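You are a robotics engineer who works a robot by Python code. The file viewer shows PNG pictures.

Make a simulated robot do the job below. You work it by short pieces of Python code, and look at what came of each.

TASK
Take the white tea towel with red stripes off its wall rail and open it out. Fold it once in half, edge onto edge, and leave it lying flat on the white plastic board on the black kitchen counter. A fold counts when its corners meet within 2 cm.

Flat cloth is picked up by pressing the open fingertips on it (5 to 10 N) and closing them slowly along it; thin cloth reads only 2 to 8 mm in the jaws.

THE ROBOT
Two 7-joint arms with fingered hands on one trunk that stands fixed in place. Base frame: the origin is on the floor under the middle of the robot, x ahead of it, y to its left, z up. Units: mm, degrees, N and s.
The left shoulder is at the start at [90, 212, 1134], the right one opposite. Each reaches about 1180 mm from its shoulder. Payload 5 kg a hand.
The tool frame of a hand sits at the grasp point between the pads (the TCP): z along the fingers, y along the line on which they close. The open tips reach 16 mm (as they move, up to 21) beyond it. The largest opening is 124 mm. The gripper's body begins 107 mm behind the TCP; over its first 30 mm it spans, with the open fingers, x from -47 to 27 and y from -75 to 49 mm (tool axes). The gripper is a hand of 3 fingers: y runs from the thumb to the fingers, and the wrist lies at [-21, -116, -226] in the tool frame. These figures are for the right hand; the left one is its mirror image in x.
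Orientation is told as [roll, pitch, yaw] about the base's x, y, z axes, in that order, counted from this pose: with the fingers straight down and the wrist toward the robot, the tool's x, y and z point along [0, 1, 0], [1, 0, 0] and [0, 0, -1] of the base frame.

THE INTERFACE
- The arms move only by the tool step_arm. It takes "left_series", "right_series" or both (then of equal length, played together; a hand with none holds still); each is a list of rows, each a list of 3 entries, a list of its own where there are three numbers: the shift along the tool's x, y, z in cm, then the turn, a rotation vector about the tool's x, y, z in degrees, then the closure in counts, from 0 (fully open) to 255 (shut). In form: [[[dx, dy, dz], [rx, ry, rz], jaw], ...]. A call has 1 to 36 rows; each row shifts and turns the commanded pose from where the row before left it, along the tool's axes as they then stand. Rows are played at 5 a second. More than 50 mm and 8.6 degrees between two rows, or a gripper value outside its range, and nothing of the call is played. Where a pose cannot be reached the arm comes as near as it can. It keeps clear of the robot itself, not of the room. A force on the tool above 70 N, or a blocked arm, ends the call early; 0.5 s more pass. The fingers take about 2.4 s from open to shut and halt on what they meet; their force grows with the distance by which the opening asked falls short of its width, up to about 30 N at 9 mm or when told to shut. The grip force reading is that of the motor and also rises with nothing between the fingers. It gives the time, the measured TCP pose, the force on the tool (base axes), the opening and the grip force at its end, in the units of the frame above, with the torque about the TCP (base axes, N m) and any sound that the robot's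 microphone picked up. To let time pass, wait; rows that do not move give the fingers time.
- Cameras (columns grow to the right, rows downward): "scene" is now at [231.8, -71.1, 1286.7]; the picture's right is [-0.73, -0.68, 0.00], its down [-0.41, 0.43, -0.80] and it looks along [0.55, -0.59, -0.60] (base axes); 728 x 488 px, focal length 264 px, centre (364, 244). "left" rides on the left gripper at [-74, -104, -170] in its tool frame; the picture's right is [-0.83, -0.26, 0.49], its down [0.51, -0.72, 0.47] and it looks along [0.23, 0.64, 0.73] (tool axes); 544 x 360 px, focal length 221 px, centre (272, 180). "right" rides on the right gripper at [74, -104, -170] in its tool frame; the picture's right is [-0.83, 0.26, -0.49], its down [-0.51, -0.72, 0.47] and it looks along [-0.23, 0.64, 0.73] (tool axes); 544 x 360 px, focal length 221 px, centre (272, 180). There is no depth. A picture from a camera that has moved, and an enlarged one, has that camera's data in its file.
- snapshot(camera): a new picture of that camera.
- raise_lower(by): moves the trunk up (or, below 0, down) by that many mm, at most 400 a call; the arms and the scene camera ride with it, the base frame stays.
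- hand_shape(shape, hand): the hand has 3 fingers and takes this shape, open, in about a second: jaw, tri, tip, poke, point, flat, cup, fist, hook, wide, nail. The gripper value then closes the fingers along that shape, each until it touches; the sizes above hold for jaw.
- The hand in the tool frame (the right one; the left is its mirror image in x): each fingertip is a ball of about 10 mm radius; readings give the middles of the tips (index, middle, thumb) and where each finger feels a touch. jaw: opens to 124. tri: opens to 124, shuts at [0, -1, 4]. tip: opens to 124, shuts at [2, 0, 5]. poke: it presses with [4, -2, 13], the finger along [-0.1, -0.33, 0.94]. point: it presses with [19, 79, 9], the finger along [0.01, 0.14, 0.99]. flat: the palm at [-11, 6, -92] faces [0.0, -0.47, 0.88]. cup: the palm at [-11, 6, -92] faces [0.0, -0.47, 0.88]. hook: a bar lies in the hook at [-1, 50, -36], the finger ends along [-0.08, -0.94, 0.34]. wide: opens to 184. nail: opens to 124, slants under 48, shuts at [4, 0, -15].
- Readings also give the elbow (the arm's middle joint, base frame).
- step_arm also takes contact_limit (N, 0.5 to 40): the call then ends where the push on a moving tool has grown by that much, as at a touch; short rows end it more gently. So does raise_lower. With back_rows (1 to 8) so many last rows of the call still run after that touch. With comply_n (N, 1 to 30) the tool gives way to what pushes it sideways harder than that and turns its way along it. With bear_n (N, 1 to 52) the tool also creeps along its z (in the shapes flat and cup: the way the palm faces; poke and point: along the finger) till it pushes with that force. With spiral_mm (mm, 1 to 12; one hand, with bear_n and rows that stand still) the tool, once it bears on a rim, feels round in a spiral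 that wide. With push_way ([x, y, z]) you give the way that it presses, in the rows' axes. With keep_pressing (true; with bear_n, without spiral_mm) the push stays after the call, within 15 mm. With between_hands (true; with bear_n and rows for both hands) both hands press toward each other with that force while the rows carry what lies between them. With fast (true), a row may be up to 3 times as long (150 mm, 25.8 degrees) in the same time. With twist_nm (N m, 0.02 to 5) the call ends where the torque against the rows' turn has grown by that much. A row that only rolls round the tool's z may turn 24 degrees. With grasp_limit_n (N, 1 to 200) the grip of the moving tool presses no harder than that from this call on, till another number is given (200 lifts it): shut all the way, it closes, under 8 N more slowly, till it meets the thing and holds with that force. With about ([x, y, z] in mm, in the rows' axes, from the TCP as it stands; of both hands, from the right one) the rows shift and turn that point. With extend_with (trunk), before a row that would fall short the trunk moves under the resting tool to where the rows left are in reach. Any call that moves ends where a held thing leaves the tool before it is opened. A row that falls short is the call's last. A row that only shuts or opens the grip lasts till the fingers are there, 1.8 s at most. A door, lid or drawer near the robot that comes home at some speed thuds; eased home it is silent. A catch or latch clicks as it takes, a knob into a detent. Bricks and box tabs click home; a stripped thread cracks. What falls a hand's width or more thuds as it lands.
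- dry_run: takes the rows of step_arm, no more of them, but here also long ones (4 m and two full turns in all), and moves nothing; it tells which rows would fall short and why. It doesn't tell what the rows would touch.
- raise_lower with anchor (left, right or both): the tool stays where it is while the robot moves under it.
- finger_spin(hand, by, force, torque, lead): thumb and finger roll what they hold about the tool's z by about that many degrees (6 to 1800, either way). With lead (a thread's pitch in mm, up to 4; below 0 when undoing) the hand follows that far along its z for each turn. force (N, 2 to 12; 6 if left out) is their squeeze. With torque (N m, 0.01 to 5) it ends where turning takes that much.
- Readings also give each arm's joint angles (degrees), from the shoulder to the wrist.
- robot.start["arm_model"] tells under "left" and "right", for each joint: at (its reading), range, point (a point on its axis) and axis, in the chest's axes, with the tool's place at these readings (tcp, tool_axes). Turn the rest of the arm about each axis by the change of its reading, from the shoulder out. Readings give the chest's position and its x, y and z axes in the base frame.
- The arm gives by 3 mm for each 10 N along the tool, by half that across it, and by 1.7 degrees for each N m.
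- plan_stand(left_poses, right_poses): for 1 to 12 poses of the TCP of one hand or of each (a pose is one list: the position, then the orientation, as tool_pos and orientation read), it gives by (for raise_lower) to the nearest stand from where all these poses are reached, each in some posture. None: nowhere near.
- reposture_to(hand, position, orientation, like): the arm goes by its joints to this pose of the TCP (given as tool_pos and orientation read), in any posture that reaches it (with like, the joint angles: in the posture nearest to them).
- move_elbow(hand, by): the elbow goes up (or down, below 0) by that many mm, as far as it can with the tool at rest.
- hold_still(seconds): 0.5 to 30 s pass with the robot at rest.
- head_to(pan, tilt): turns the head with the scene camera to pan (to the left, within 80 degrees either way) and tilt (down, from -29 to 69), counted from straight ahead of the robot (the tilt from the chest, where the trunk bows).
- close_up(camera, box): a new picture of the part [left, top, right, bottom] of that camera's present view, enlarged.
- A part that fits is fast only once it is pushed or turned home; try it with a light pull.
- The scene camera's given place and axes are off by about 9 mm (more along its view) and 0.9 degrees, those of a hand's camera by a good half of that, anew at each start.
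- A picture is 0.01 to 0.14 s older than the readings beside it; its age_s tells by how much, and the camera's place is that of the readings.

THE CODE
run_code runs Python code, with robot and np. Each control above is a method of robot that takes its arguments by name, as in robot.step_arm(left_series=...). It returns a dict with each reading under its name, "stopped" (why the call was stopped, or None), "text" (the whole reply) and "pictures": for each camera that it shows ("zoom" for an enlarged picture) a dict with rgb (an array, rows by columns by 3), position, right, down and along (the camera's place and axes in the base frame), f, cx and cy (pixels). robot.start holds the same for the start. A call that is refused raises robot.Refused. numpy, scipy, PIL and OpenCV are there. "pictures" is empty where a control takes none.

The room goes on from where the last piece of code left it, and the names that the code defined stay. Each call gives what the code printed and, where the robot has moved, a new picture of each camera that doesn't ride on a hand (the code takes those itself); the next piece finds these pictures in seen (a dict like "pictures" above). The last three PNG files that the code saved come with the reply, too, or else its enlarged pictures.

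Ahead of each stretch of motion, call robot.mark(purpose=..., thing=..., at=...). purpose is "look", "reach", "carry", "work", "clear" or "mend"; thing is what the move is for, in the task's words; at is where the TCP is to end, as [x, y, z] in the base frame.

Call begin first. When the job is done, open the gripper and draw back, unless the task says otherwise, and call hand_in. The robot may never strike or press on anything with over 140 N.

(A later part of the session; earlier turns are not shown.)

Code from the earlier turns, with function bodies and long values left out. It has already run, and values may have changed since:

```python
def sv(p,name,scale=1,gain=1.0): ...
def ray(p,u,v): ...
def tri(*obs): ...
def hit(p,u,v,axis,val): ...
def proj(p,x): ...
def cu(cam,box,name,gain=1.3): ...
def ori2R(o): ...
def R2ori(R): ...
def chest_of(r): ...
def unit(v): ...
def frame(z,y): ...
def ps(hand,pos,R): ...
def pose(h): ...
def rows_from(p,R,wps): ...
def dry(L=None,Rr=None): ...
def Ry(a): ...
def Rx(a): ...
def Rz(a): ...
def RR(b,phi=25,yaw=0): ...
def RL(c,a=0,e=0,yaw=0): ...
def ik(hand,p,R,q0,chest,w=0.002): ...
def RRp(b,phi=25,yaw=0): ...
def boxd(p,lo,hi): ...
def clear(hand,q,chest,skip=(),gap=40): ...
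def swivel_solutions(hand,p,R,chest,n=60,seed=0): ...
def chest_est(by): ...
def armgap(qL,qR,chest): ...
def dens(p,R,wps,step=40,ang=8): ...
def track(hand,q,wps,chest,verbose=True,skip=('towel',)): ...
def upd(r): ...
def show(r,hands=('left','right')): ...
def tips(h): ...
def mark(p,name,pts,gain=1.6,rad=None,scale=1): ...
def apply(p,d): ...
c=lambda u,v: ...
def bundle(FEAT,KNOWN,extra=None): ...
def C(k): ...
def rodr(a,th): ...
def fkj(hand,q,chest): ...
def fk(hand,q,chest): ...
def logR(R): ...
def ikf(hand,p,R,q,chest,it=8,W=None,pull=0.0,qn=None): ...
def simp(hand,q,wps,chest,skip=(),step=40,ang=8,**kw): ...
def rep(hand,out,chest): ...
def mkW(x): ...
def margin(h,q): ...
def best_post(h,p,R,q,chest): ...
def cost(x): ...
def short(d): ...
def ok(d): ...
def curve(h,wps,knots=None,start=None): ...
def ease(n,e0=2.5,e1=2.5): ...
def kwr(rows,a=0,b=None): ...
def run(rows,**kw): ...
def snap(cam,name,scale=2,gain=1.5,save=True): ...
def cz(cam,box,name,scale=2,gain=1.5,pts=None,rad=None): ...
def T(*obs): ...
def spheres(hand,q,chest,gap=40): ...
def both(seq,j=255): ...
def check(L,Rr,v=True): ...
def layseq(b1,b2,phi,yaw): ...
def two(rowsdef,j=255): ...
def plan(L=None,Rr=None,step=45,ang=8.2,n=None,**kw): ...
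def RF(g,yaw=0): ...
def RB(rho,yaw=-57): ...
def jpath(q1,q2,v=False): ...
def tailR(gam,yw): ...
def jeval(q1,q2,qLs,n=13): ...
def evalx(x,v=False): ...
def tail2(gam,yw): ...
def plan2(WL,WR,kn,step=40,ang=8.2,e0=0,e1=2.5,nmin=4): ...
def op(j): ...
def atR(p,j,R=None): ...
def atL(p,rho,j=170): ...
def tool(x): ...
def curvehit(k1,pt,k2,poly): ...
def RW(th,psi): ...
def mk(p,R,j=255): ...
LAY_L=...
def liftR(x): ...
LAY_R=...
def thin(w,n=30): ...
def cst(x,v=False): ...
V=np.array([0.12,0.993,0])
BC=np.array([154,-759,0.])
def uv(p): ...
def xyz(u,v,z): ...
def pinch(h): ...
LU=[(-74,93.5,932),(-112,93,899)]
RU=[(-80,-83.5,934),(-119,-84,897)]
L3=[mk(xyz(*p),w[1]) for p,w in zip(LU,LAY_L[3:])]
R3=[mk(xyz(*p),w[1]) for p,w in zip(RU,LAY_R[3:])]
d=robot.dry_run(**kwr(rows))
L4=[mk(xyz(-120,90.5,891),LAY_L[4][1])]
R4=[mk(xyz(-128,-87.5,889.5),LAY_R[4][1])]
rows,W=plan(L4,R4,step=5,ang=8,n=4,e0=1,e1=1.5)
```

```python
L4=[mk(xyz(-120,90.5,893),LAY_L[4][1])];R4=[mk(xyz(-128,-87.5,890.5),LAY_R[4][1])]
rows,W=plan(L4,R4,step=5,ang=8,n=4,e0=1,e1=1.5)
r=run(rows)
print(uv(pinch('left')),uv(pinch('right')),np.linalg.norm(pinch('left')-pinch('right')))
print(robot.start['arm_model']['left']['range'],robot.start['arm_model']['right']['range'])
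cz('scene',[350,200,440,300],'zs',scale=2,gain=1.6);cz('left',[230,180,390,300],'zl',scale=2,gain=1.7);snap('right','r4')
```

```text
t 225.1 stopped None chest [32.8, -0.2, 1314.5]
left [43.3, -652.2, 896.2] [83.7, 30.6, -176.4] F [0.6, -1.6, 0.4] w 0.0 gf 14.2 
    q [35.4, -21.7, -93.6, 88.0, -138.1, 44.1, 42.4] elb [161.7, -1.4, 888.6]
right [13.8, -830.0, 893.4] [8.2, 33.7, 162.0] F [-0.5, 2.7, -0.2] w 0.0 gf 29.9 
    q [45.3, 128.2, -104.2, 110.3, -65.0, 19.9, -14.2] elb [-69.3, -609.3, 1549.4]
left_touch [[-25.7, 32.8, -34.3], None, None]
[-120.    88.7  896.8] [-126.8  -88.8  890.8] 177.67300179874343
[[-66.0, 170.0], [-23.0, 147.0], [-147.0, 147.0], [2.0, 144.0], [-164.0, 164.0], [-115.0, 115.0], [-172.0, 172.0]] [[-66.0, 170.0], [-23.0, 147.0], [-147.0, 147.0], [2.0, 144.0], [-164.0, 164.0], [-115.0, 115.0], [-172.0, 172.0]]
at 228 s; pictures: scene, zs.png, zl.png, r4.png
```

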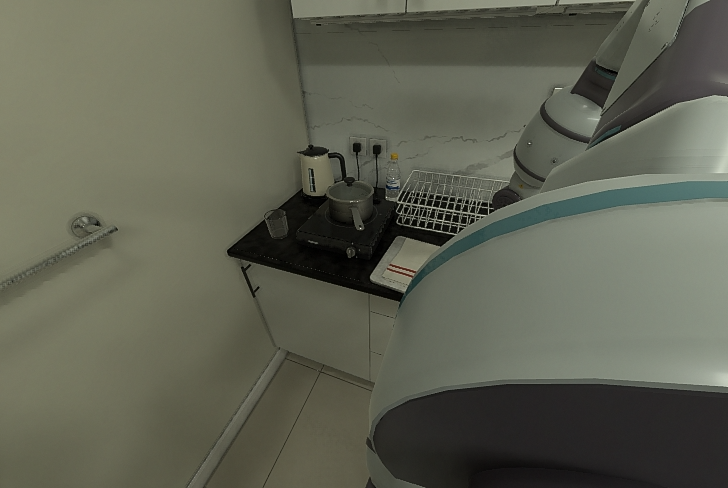

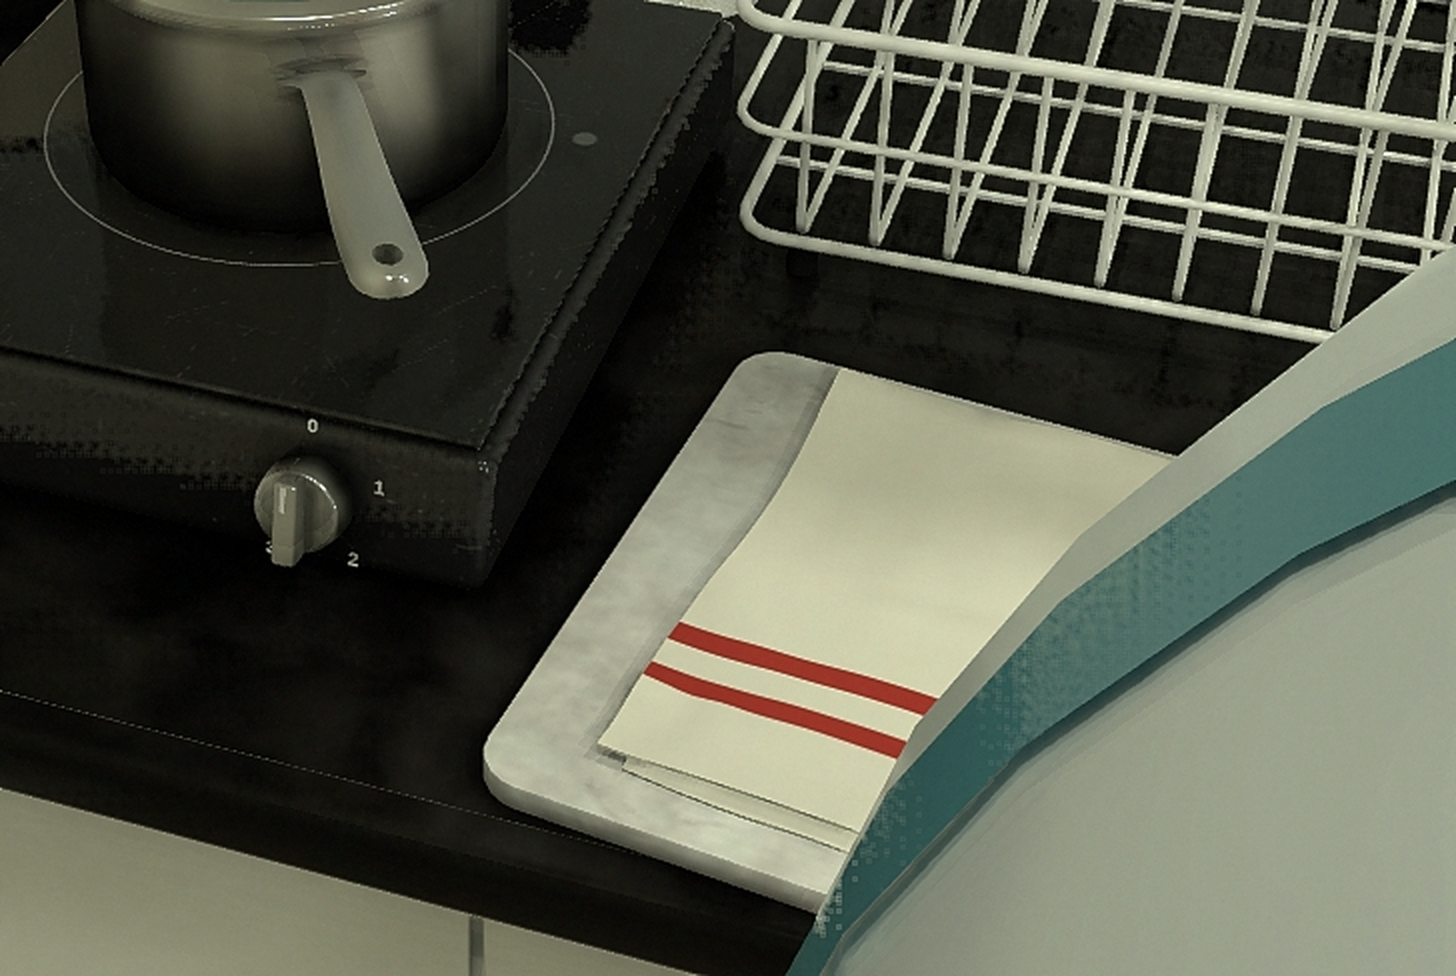

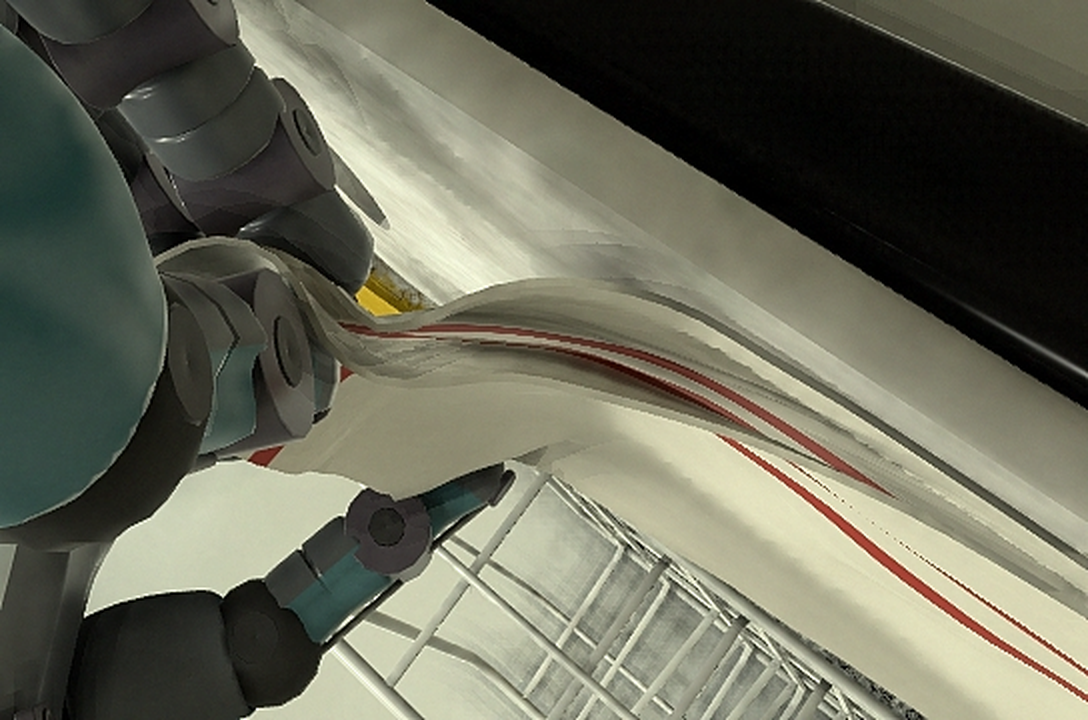

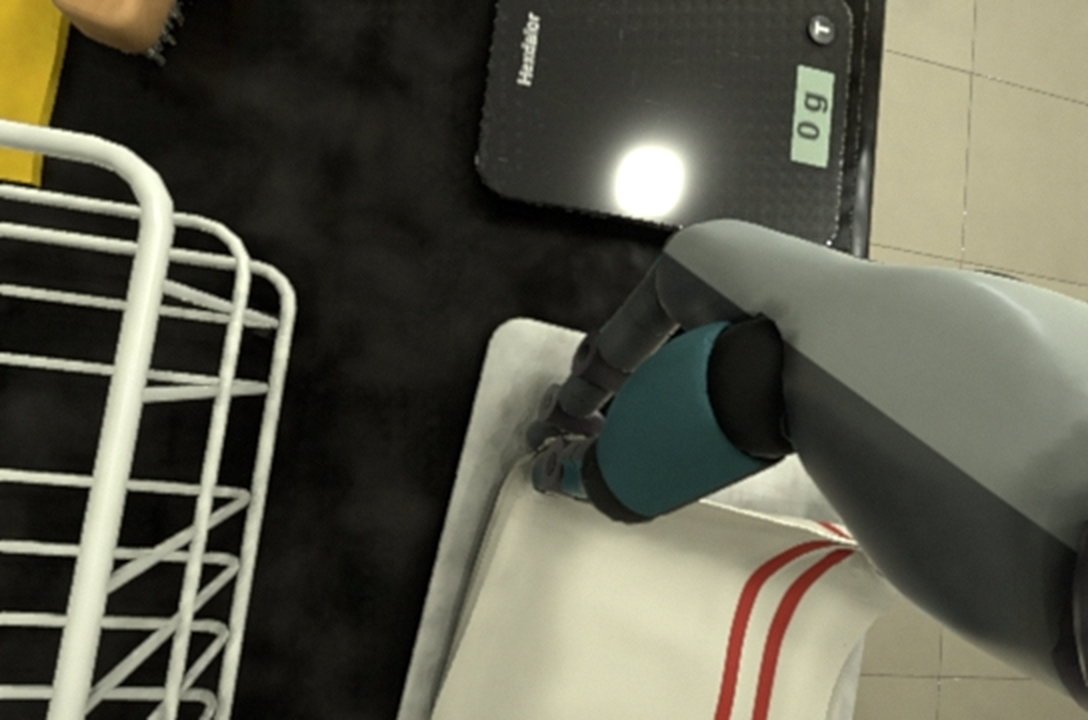

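```python
p,R=pose('left');print((p+R@np.array([-25.7,32.8,-34.3])).round(1),uv(p+R@np.array([-25.7,32.8,-34.3])))
for n,p,z in [('top',(598,745),868),('under',(623,769),862),('fold',(840,367),872),('b',(487,750),860),('b',(740,368),860),('b',(1170,456),860),('b',(826,895),860),('b',(530,797),860)]:
    print(n,uv(hit(C('zs'),p[0]/2,p[1]/2,2,z)))
RLc=pose('left')[1];RRc=pose('right')[1]
# per-row release path (pinch point in board coordinates, jaw)
relL=[(-120.5,88.7,900,236),(-123,88.7,904,216),(-129,88.7,907,196),(-138,89,909,182),(-148,89.5,911,174),(-158,91,914,168),(-168,95,919,160),(-177,104,928,145),(-183,120,942,126),(-186,142,960,105),(-186,166,978,84),(-185,188,994,63),(-184,205,1006,42),(-183,214,1012,21),(-183,218,1015,0)]
relR=[(-127.5,-88.8,893,236),(-130,-88.8,896,216),(-136,-88.8,899,196),(-145,-88.8,901,182),(-155,-88.8,903,174),(-165,-88.8,906,168),(-175,-88.5,912,160),(-183,-88,924,145),(-188,-86,943,126),(-190,-83,967,105),(-190,-80,993,84),(-189,-77,1017,63),(-188,-75,1035,42),(-187,-74,1045,21),(-187,-73,1049,0)]
from scipy.spatial.transform import Rotation as Rot, Slerp
def sl(Ra,Rb,t): return Slerp([0,1],Rot.from_matrix([Ra,Rb]))([t]).as_matrix()[0]
tt=[0,0,0,0,0,0,0.02,0.08,0.2,0.36,0.54,0.72,0.87,0.96,1]
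RLe=LAY_L[2][1];RRe=LAY_R[1][1]
WL=[mk(xyz(*a[:3]),sl(RLc,RLe,t),a[3]) for a,t in zip(relL,tt)]
WR=[mk(xyz(*a[:3]),sl(RRc,RRe,t),a[3]) for a,t in zip(relR,tt)]
check(WL,WR)
```

```text
[  23.9 -616.4  860.8] [-146.3  126.   860.8]
top [149.5 106.9 868. ]
under [140.1 107.8 862. ]
fold [ 148.7 -114.8  872. ]
b [184.2 117.7 860. ]
b [ 188.2 -113.1  860. ]
b [  24.7 -131.2  860. ]
b [ 63.4 127.8 860. ]
b [162.6 130.5 860. ]
   l [  43. -652.  899.] [  35.  -22.  -94.   88. -138.   45.   43.] err 0 elb [162.   0. 891.] (11, 'board', 18)
   l [  40. -652.  903.] [  35.  -22.  -94.   89. -139.   45.   43.] err 0 elb [160.  -1. 891.] (13, 'board', 18)
   l [  34. -651.  906.] [  35.  -22.  -94.   89. -140.   45.   44.] err 0 elb [156.  -1. 891.] (15, 'board', 15)
   l [  25. -650.  908.] [  34.  -22.  -94.   90. -141.   46.   45.] err 0 elb [151.  -1. 889.] (15, 'board', 15)
   l [  16. -648.  910.] [  33.  -22.  -95.   90. -142.   46.   45.] err 0 elb [144.  -1. 888.] (16, 'board', 15)
   l [   6. -645.  913.] [  32.  -22.  -95.   91. -144.   46.   46.] err 0 elb [138.  -0. 886.] (18, 'board', 15)
   l [  -4. -640.  918.] [  31.  -22.  -96.   92. -145.   47.   47.] err 0 elb [132.   3. 883.] (22, 'board', 15)
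   l [ -12. -630.  927.] [  31.  -21.  -96.   95. -146.   47.   48.] err 0 elb [126.  10. 878.] (30, 'board', 15)
   l [ -16. -614.  941.] [  30.  -19.  -96.   98. -147.   47.   50.] err 0 elb [120.  24. 871.] (43, 'board', 15)
   l [ -16. -591.  959.] [  29.  -16.  -95.  103. -147.   47.   51.] err 0 elb [116.  43. 863.] (62, 'board', 15)
   l [ -13. -568.  977.] [  28.  -14.  -94.  107. -146.   47.   52.] err 0 elb [113.  64. 855.] (85, 'board', 15)
   l [ -10. -546.  993.] [  28.  -11.  -93.  111. -145.   46.   52.] err 0 elb [110.  84. 849.] (109, 'board', 15)
   l [  -7. -529. 1005.] [  27.   -9.  -93.  114. -144.   45.   53.] err 0 elb [107.  99. 844.] (127, 'board', 15)
   l [  -5. -520. 1011.] [  27.   -8.  -92.  116. -144.   44.   53.] err 0 elb [105. 108. 842.] (137, 'board', 15)
   l [  -4. -516. 1014.] [  27.   -8.  -92.  116. -144.   44.   53.] err 0 elb [104. 112. 841.] (141, 'board', 15)
   r [  13. -830.  896.] [  45.  128. -104.  110.  -65.   20.  -14.] err 0 elb [ -70. -609. 1548.] (10, 'board', 16)
   r [  11. -830.  899.] [  46.  129. -104.  111.  -65.   20.  -15.] err 0 elb [ -73. -607. 1550.] (11, 'board', 16)
   r [   5. -829.  902.] [  46.  129. -105.  111.  -65.   21.  -16.] err 0 elb [ -78. -604. 1553.] (11, 'board', 16)
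   r [  -4. -828.  904.] [  47.  130. -106.  111.  -64.   20.  -17.] err 0 elb [ -84. -600. 1554.] (11, 'board', 16)
   r [ -14. -827.  906.] [  48.  131. -107.  111.  -64.   20.  -18.] err 0 elb [ -91. -597. 1556.] (12, 'board', 16)
   r [ -24. -825.  909.] [  49.  132. -109.  111.  -64.   21.  -19.] err 0 elb [ -99. -593. 1558.] (14, 'board', 16)
   r [ -34. -824.  915.] [  49.  133. -109.  111.  -64.   21.  -20.] err 0 elb [-104. -587. 1562.] (20, 'board', 16)
   r [ -42. -823.  927.] [  49.  134. -108.  112.  -64.   23.  -21.] err 0 elb [-103. -581. 1572.] (29, 'scale', 15)
   r [ -46. -820.  946.] [  46.  135. -106.  113.  -64.   26.  -20.] err 0 elb [ -92. -573. 1589.] (40, 'scale', 15)
   r [ -48. -817.  970.] [  42.  137. -102.  114.  -64.   30.  -19.] err 0 elb [ -75. -564. 1608.] (60, 'scale', 16)
   r [ -47. -814.  996.] [ 38. 139. -99. 115. -64.  34. -17.] err 0 elb [ -56. -554. 1626.] (86, 'scale', 16)
   r [ -46. -811. 1021.] [ 35. 140. -95. 115. -63.  39. -17.] err 0 elb [ -37. -545. 1641.] (108, 'rack', 14)
   r [ -44. -809. 1039.] [ 32. 141. -92. 115. -63.  43. -16.] err 0 elb [ -21. -539. 1651.] (114, 'rack', 14)
   r [ -43. -808. 1049.] [ 30. 142. -91. 115. -63.  45. -16.] err 0 elb [ -11. -536. 1655.] (117, 'rack', 14)
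   r [ -43. -807. 1053.] [ 30. 142. -90. 115. -63.  46. -16.] err 0 elb [  -7. -535. 1657.] (119, 'rack', 14)
[(113, 16, 12), (112, 16, 12), (112, 16, 12), (112, 16, 12), (113, 16, 12), (114, 16, 12), (117, 16, 12), (126, 16, 12), (140, 16, 12), (157, 8, 19), (142, 9, 19), (128, 9, 19), (119, 9, 19), (116, 9, 19), (114, 9, 19)]
every row is in reach
at 228 s; pictures: scene
```

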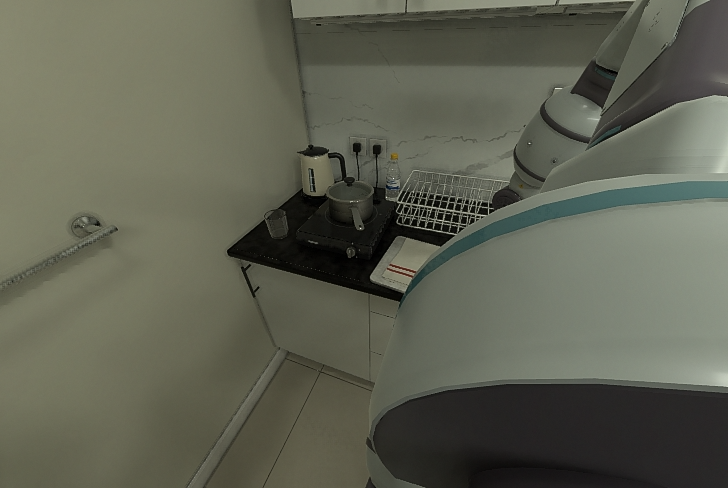

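```python
robot.mark(purpose='clear',thing='folded tea towel',at=[-4,-640,918])
rows={'left':rows_from(*pose('left'),WL[:7]),'right':rows_from(*pose('right'),WR[:7])}
r=run(rows)
print(uv(pinch('left')),uv(pinch('right')))
cz('scene',[350,200,440,300],'zs',scale=2,gain=1.6);snap('left','l5');snap('right','r5')
```

```text
t 230.4 stopped None chest [32.8, -0.7, 1314.4]
left [-3.6, -639.8, 917.0] [83.9, 30.2, -176.3] F [-0.2, 0.3, 0.8] w 40.4 gf 0.1 
    q [26.8, -21.1, -93.1, 92.2, -145.5, 49.4, 41.8] elb [96.9, 7.4, 876.6]
right [-34.7, -824.3, 913.3] [8.0, 33.2, 161.8] F [0.3, -0.7, 0.0] w 39.9 gf 0.0 
    q [49.8, 132.6, -109.3, 110.9, -63.1, 21.7, -21.0] elb [-103.9, -588.5, 1561.5]
[-168.    95.4  917.6] [-175.6  -88.9  910.7]
at 230 s; pictures: scene, zs.png, l5.png, r5.png
```

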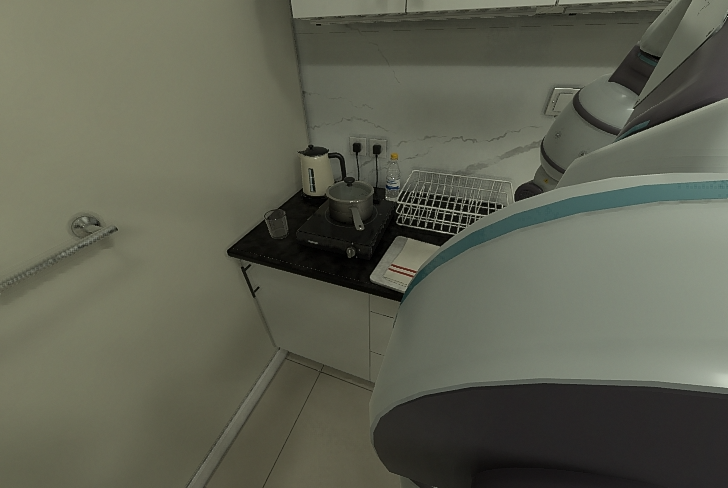

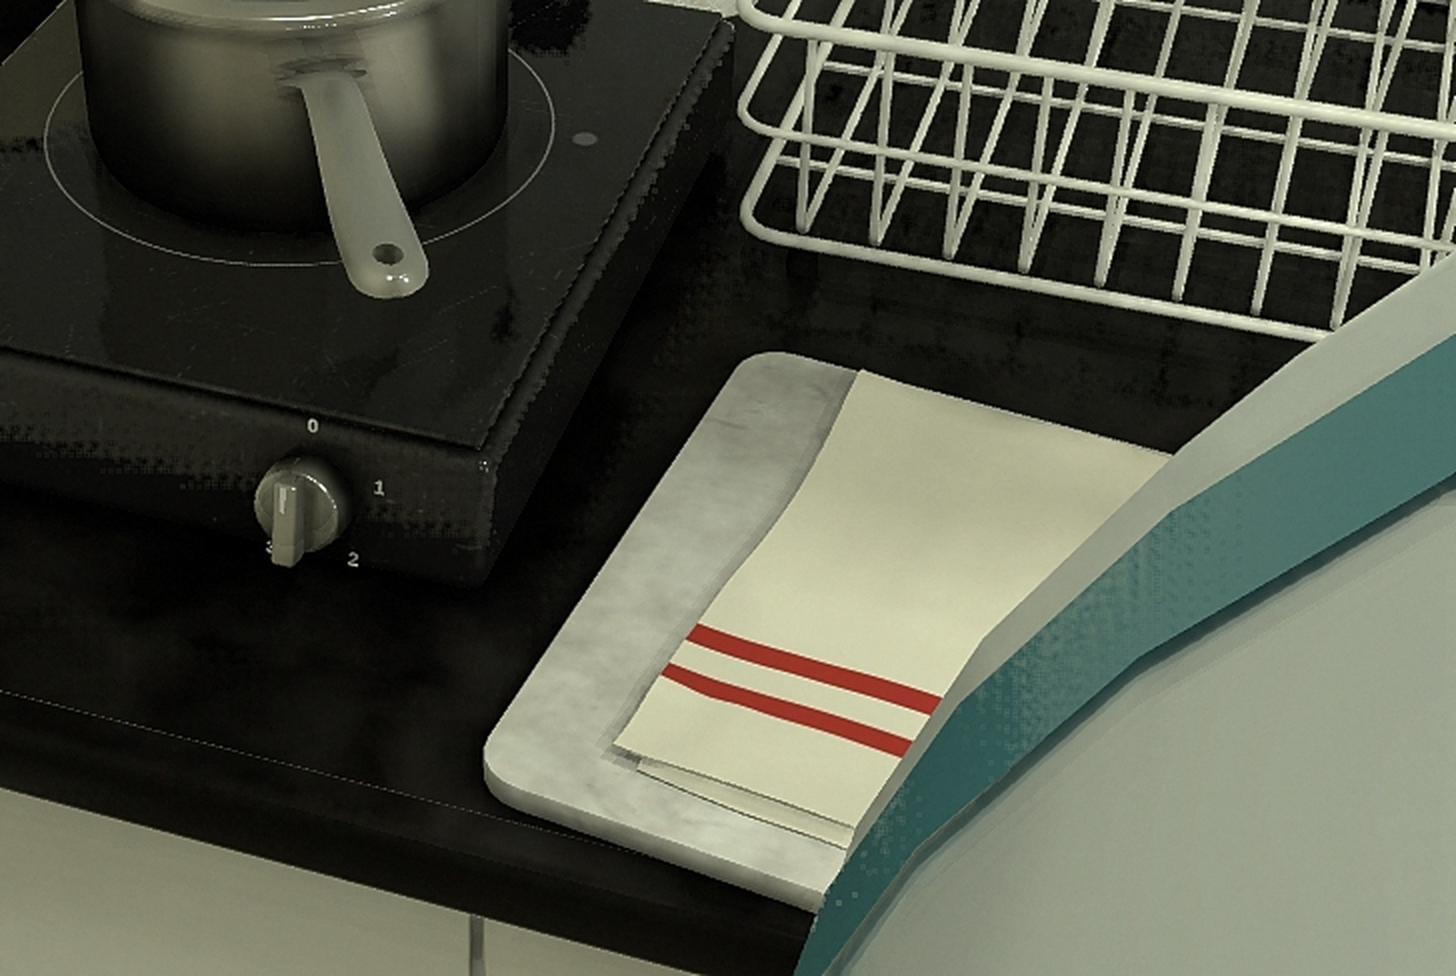

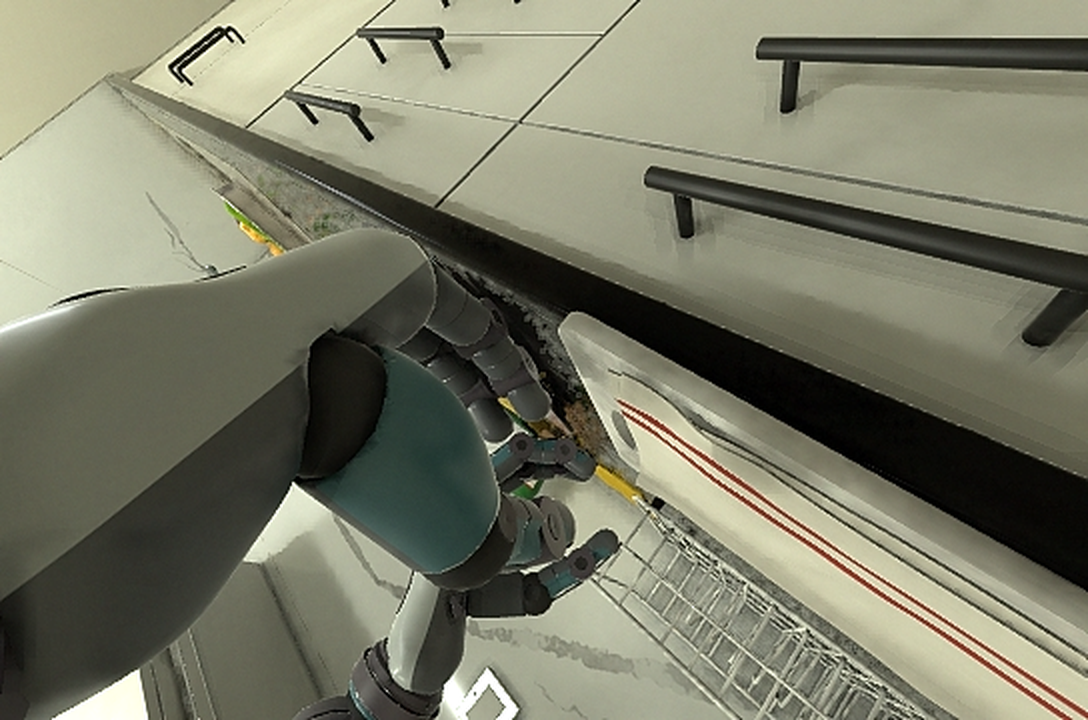

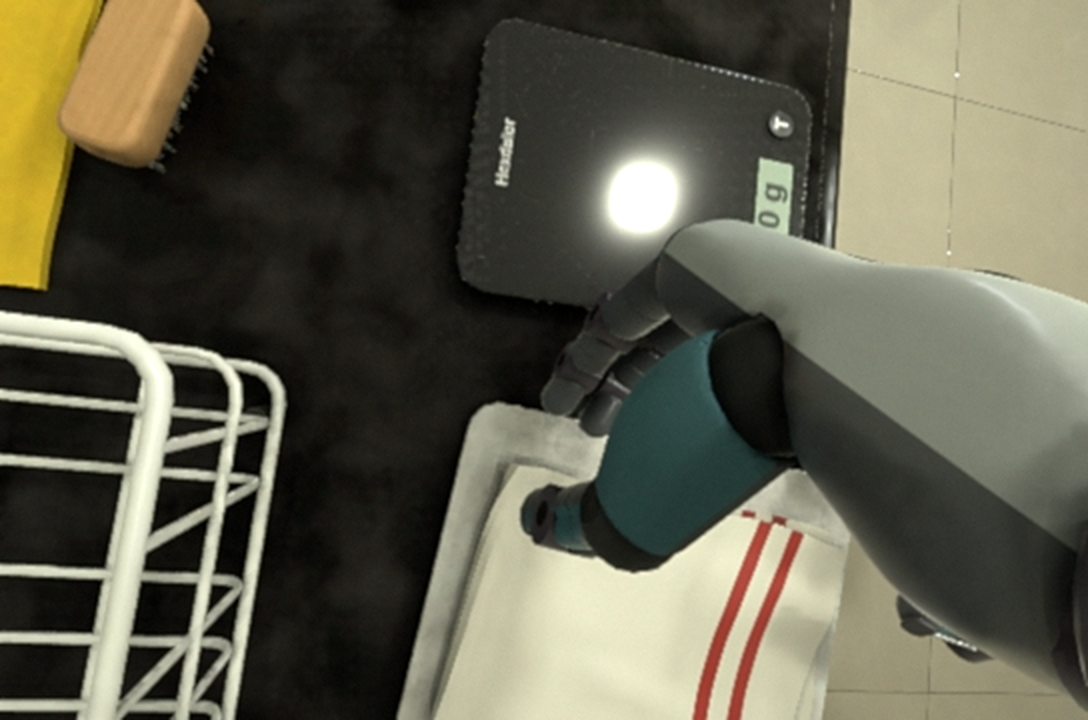

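```python
cz('right',[350,230,440,320],'zr',scale=2,gain=1.3)
cz('left',[280,160,400,260],'zl',scale=2,gain=1.6)
cz('right',[200,200,320,300],'zr2',scale=2,gain=1.3)
```

```text
at 230 s; pictures: zr.png, zl.png, zr2.png
```

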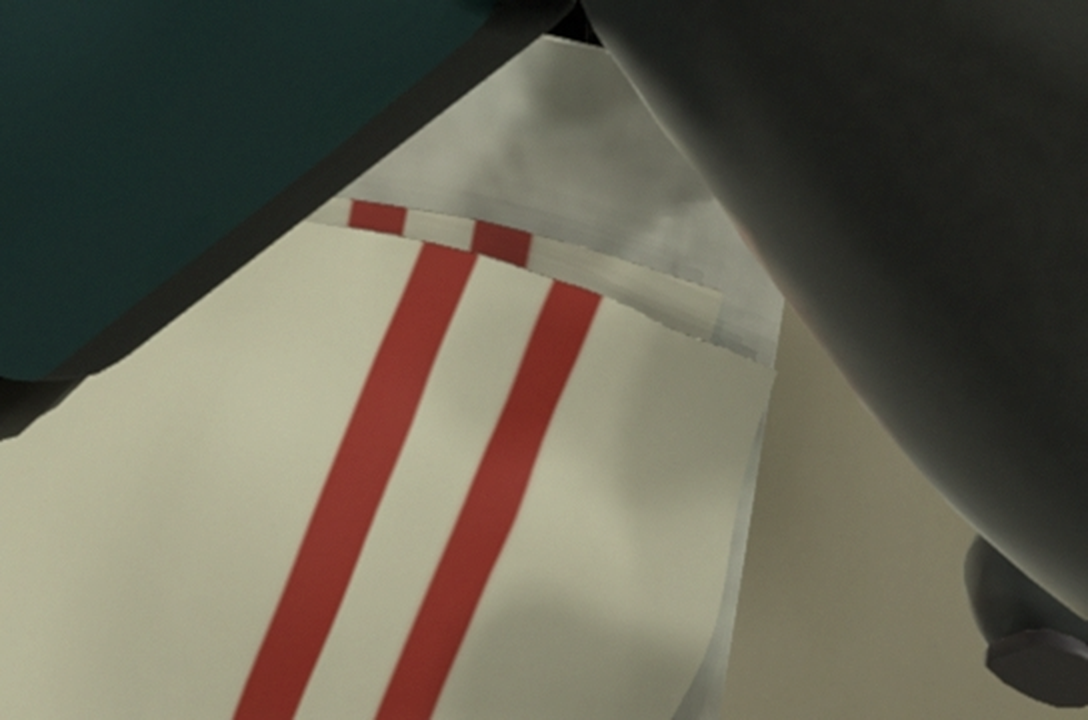

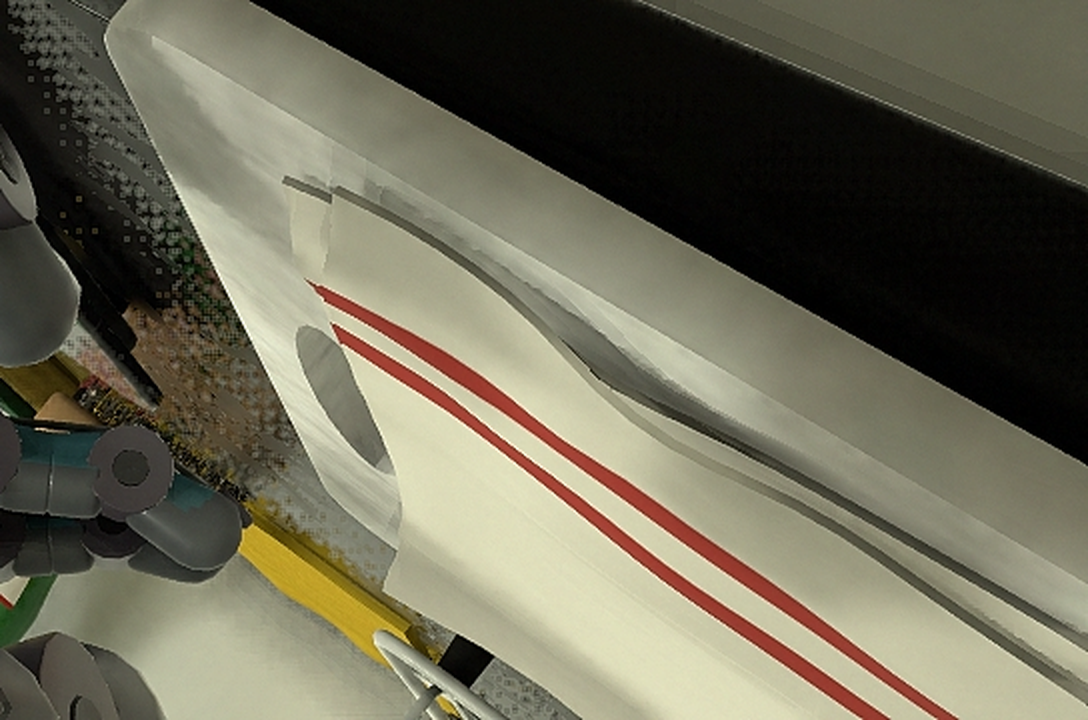

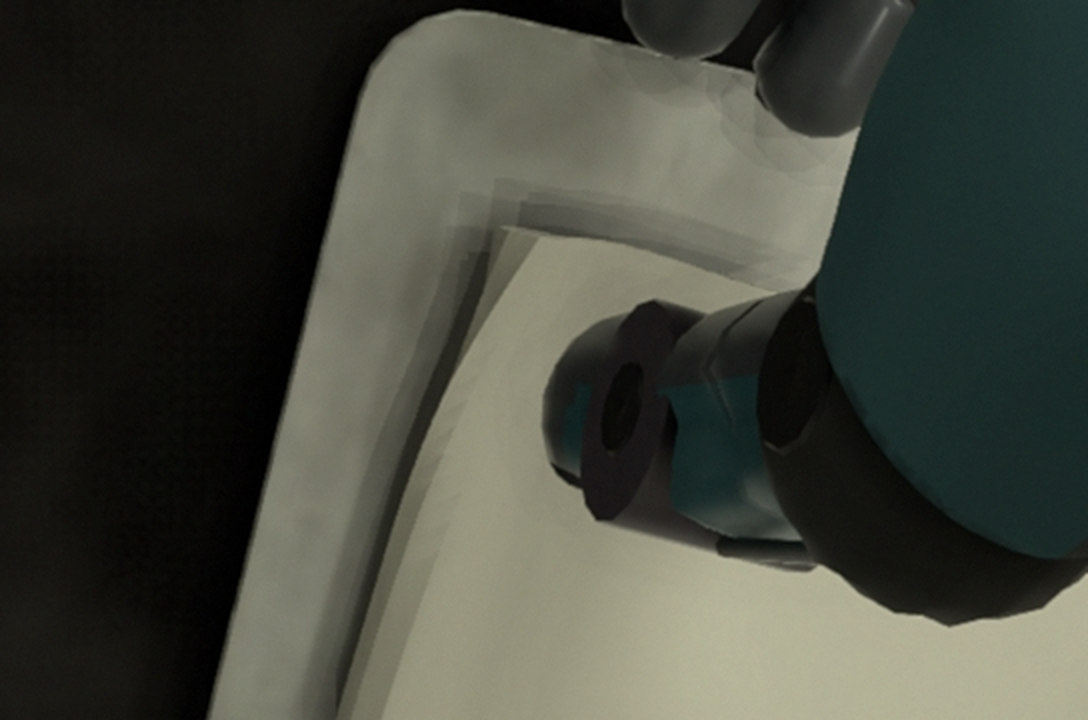

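```python
a,e=T(('zr',722/2,293/2),('zl',286/2,180/2));print('under',uv(a),e)
b,e=T(('zr',775/2,372/2),('zl',334/2,190/2));print('top',uv(b),e, np.linalg.norm(a-b))
for z in (862,865,868): print(z,uv(hit(C('zr'),722/2,293/2,2,z)),uv(hit(C('zr'),775/2,372/2,2,z)),uv(hit(C('zl'),286/2,180/2,2,z)),uv(hit(C('zl'),334/2,190/2,2,z)))
print('foldcorner',T(('zr2',507/2,229/2),('zl',385/2,588/2)))
print('board edge',uv(hit(C('zr'),785/2,300/2,2,860)),uv(hit(C('zr'),727/2,700/2,2,860)))
for n,p,z in [('top',(614,745),868),('under',(638,770),862),('fold',(861,370),872),('fold',(861,370),866)]:
    print(n,uv(hit(C('zs'),p[0]/2,p[1]/2,2,z)))
# profile of open edge seen from left camera assuming v known
for p in [(334,190),(440,240),(520,305),(600,390),(690,455),(800,510),(900,565),(1080,690)]:
    o,d=ray(C('zl'),p[0]/2,p[1]/2)
    out=[]
    for v in(110,115,120):
        t=(v-(o-BC)@V)/(d@V);out.append(uv(o+t*d))
    print(p,*out)
```

```text
under [-161.6  113.   864.6] [0.3, 0.3]
top [-151.4  123.9  865.8] [0.2, 0.2] 14.951922953252545
862 [-161.5  115.7  862. ] [-150.9  127.9  862. ] [-164.7  104.2  862. ] [-155.7  111.6  862. ]
865 [-161.8  112.7  865. ] [-151.4  124.8  865. ] [-160.7  114.2  865. ] [-152.2  121.2  865. ]
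868 [-162.3  109.9  868. ] [-151.9  121.7  868. ] [-156.7  124.2  868. ] [-148.6  130.9  868. ]
foldcorner (array([ -20. , -844.1,  874.8]), [0.5, 0.5])
board edge [-162.2  129.5  860. ] [-97.9 130.8 860. ]
top [145.2 105.  868. ]
under [136.  106.4 862. ]
fold [ 141.2 -116.   872. ]
fold [ 143.4 -123.9  866. ]
(334, 190) [-156.4  110.   861.5] [-154.5  115.   863.1] [-152.6  120.   864.6]
(440, 240) [-141.4  110.   859.9] [-139.9  115.   861.5] [-138.5  120.   863.1]
(520, 305) [-128.8  110.   861.7] [-127.7  115.   863.3] [-126.6  120.   864.8]
(600, 390) [-115.8  110.   865.5] [-115.   115.   866.9] [-114.2  120.   868.4]
(690, 455) [-104.   110.   866.4] [-103.5  115.   867.8] [-103.   120.   869.3]
(800, 510) [-91.8 110.  865.1] [-91.7 115.  866.6] [-91.5 120.  868. ]
(900, 565) [-81.2 110.  864.5] [-81.3 115.  865.9] [-81.5 120.  867.4]
(1080, 690) [-62.4 110.  865.7] [-63.  115.  867.1] [-63.7 120.  868.6]
at 230 s; pictures: none, as the robot has not moved
```

```python
RLc=pose('left')[1];RRc=pose('right')[1]
L6=[mk(xyz(-168,122,948),sl(RLc,LAY_L[1][1],0.15),110),mk(xyz(-150,180,1010),sl(RLc,LAY_L[1][1],0.6),40),mk(xyz(-130,225,1060),LAY_L[1][1],0)]
R6=[mk(xyz(-175,-89,958),sl(RRc,LAY_R[0][1],0.15),110),mk(xyz(-160,-92,1030),sl(RRc,LAY_R[0][1],0.6),40),mk(xyz(-140,-95,1090),LAY_R[0][1],0)]
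check(L6,R6)
rows,W=plan(L6,R6,step=28,ang=8,e0=2,e1=3)
print(len(rows['left']),[r[2] for r in rows['left']]);print(robot.dry_run(**kwr(rows))['text'][:500])
```

```text
l [  -1. -613.  947.] [  26.  -18.  -92.   99. -147.   51.   45.] err 0 elb [ 91.  26. 867.] (31, 'board', 15)
   l [  24. -558. 1009.] [  23.  -13.  -88.  111. -146.   50.   49.] err 0 elb [ 73.  70. 849.] (63, 'board', 15)
   l [  49. -516. 1059.] [  20.   -9.  -84.  119. -144.   49.   52.] err 0 elb [ 52.  97. 841.] (147, 'board', 15)
   r [ -34. -825.  961.] [  46.  137. -104.  113.  -62.   28.  -21.] err 0 elb [ -96. -566. 1596.] (34, 'scale', 15)
   r [ -19. -829. 1034.] [ 36. 140. -92. 113. -61.  42. -18.] err 0 elb [ -40. -546. 1640.] (83, 'scale', 16)
   r [   2. -835. 1094.] [ 28. 142. -83. 110. -59.  56. -17.] err 0 elb [   9. -532. 1662.] (107, 'rack', 14)
[(150, 16, 12), (117, 9, 19), (82, 9, 19)]
every row is in reach
10 [150, 129, 103, 82, 61, 40, 25, 12, 4, 0]
every row is in reach
left fingertips at the last pose, as now bent (base frame): [[21.0, -530.0, 1046.0], [17.0, -530.0, 1070.0], [80.0, -511.0, 1064.0]]
right fingertips at the last pose, as now bent (base frame): [[-30.0, -834.0, 1089.0], [-23.0, -812.0, 1084.0], [32.0, -844.0, 1095.0]]
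at 230 s; pictures: scene
```

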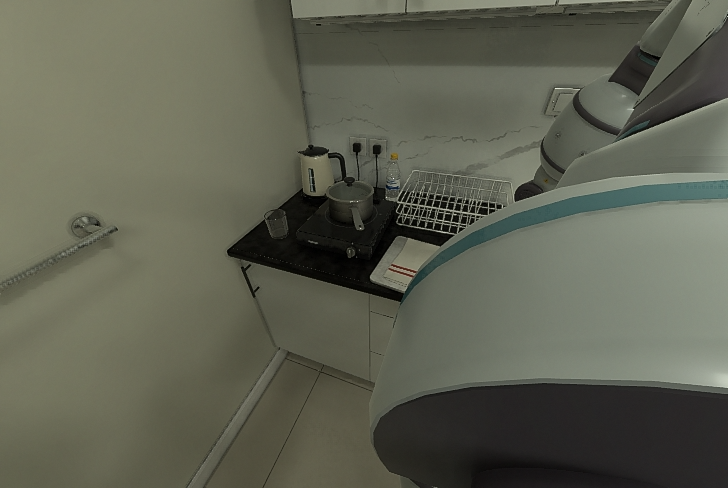

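```python
L6=[mk(xyz(-160,120,950),sl(RLc,LAY_L[1][1],0.15),110),mk(xyz(-115,170,1005),sl(RLc,LAY_L[1][1],0.6),40),mk(xyz(-55,205,1050),LAY_L[1][1],0)]
check(L6,R6)
rows,W=plan(L6,R6,step=26,ang=8,e0=2,e1=3)
d=robot.dry_run(**kwr(rows));assert 'every row is in reach' in d['text']
robot.mark(purpose='clear',thing='folded tea towel',at=[float(round(c)) for c in L6[-1][0]])
r=run(rows)
cz('scene',[350,200,440,300],'zs',scale=2,gain=1.6);snap('left','l6');snap('right','r6')
```

```text
l [   7. -616.  949.] [  26.  -19.  -91.   99. -146.   51.   44.] err 0 elb [ 96.  23. 868.] (32, 'board', 15)
   l [  57. -572. 1004.] [  26.  -14.  -85.  108. -141.   50.   47.] err 0 elb [ 97.  61. 854.] (63, 'board', 15)
   l [ 121. -545. 1049.] [  26.  -12.  -79.  113. -135.   48.   48.] err 0 elb [107.  78. 850.] (124, 'board', 15)
   r [ -34. -825.  961.] [  46.  137. -104.  113.  -62.   28.  -21.] err 0 elb [ -96. -566. 1596.] (34, 'scale', 15)
   r [ -19. -829. 1034.] [ 36. 140. -92. 113. -61.  42. -18.] err 0 elb [ -40. -546. 1640.] (83, 'scale', 16)
   r [   2. -835. 1094.] [ 28. 142. -83. 110. -59.  56. -17.] err 0 elb [   9. -532. 1662.] (107, 'rack', 14)
[(148, 16, 12), (133, 9, 19), (122, 9, 19)]
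every row is in reach
t 233.1 stopped None chest [33.9, -0.2, 1313.1]
left [121.3, -547.0, 1048.8] [92.6, 9.7, -164.2] F [-0.7, -0.5, -0.9] w 100.5 gf 0.0 
    q [39.7, -10.4, -85.8, 112.7, -136.7, 38.3, 62.9] elb [208.8, 90.1, 866.6]
right [0.7, -833.3, 1095.0] [12.5, 5.7, 163.3] F [-0.1, -0.4, 0.3] w 97.7 gf 0.1 
    q [28.0, 142.4, -82.4, 110.2, -59.6, 55.8, -16.9] elb [9.0, -530.5, 1663.9]
at 236 s; pictures: scene, zs.png, l6.png, r6.png
```

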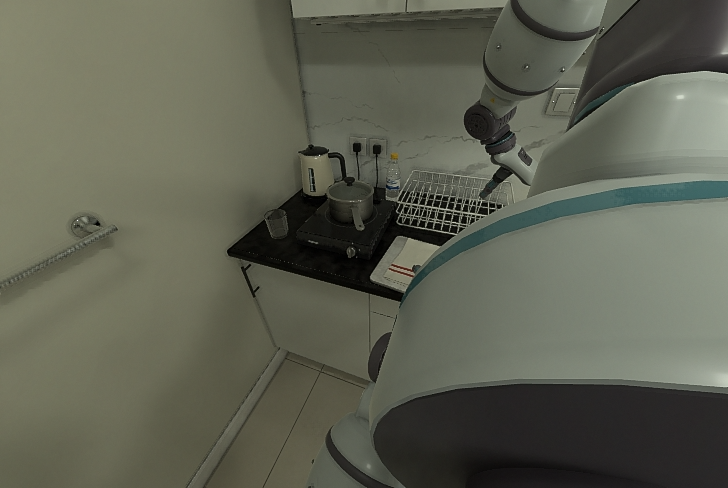

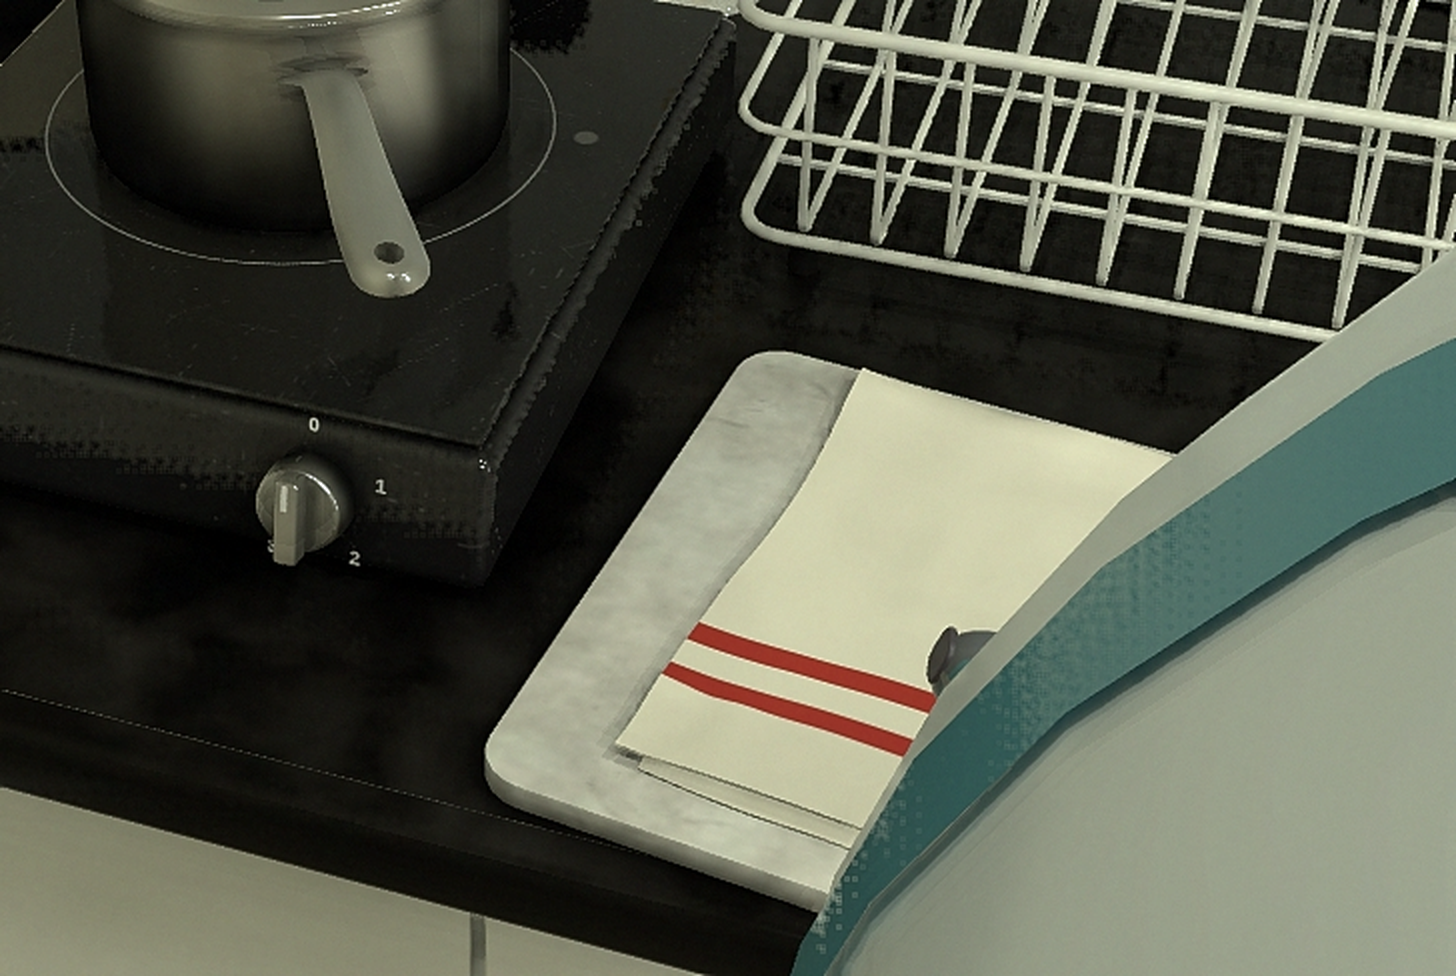

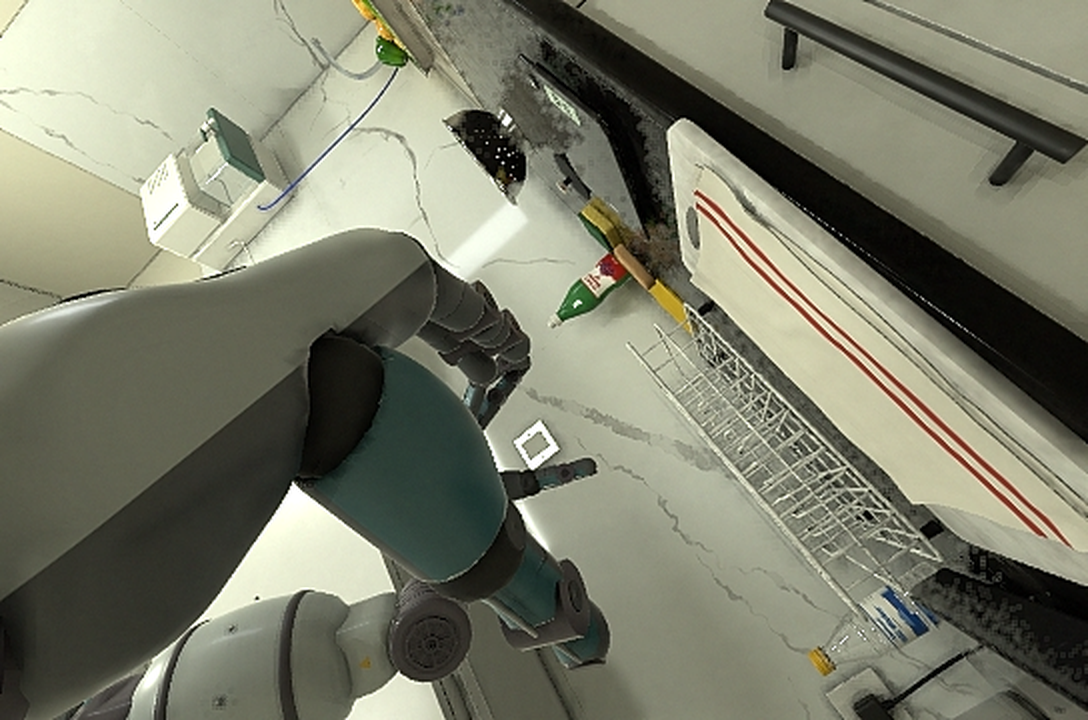

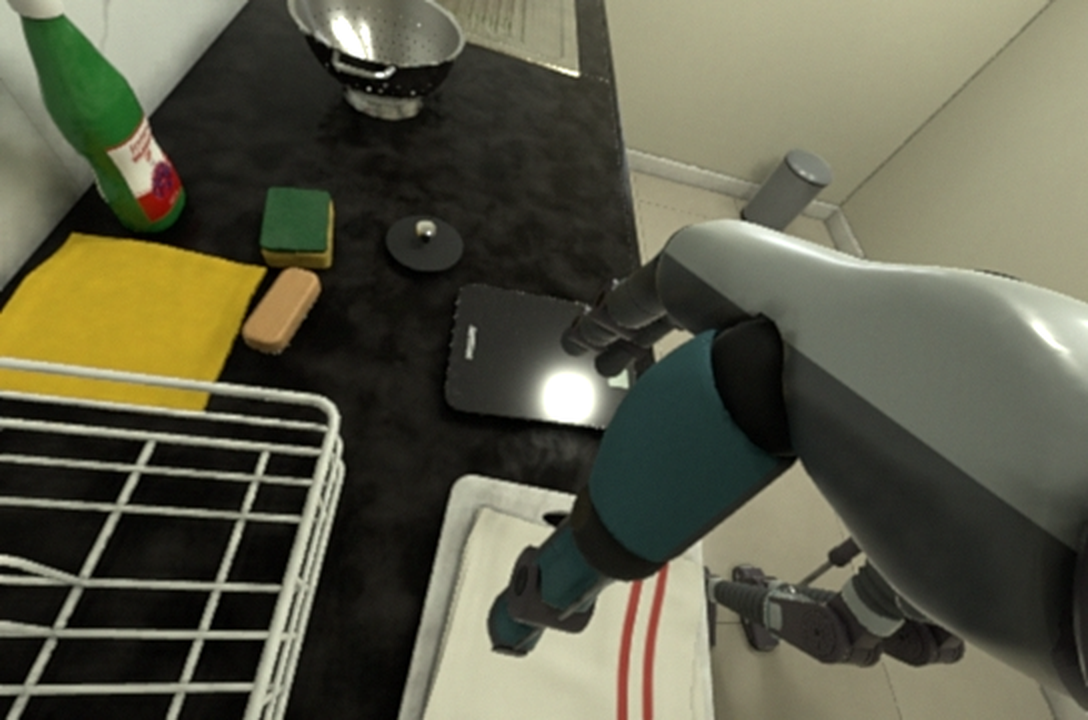

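```python
cz('left',[320,50,410,150],'zl',scale=2,gain=1.3)
cz('left',[410,180,544,290],'zl2',scale=2,gain=1.3)
cz('right',[190,230,370,360],'zr',scale=2,gain=1.2)
```

```text
at 240 s; pictures: zl.png, zl2.png, zr.png
```

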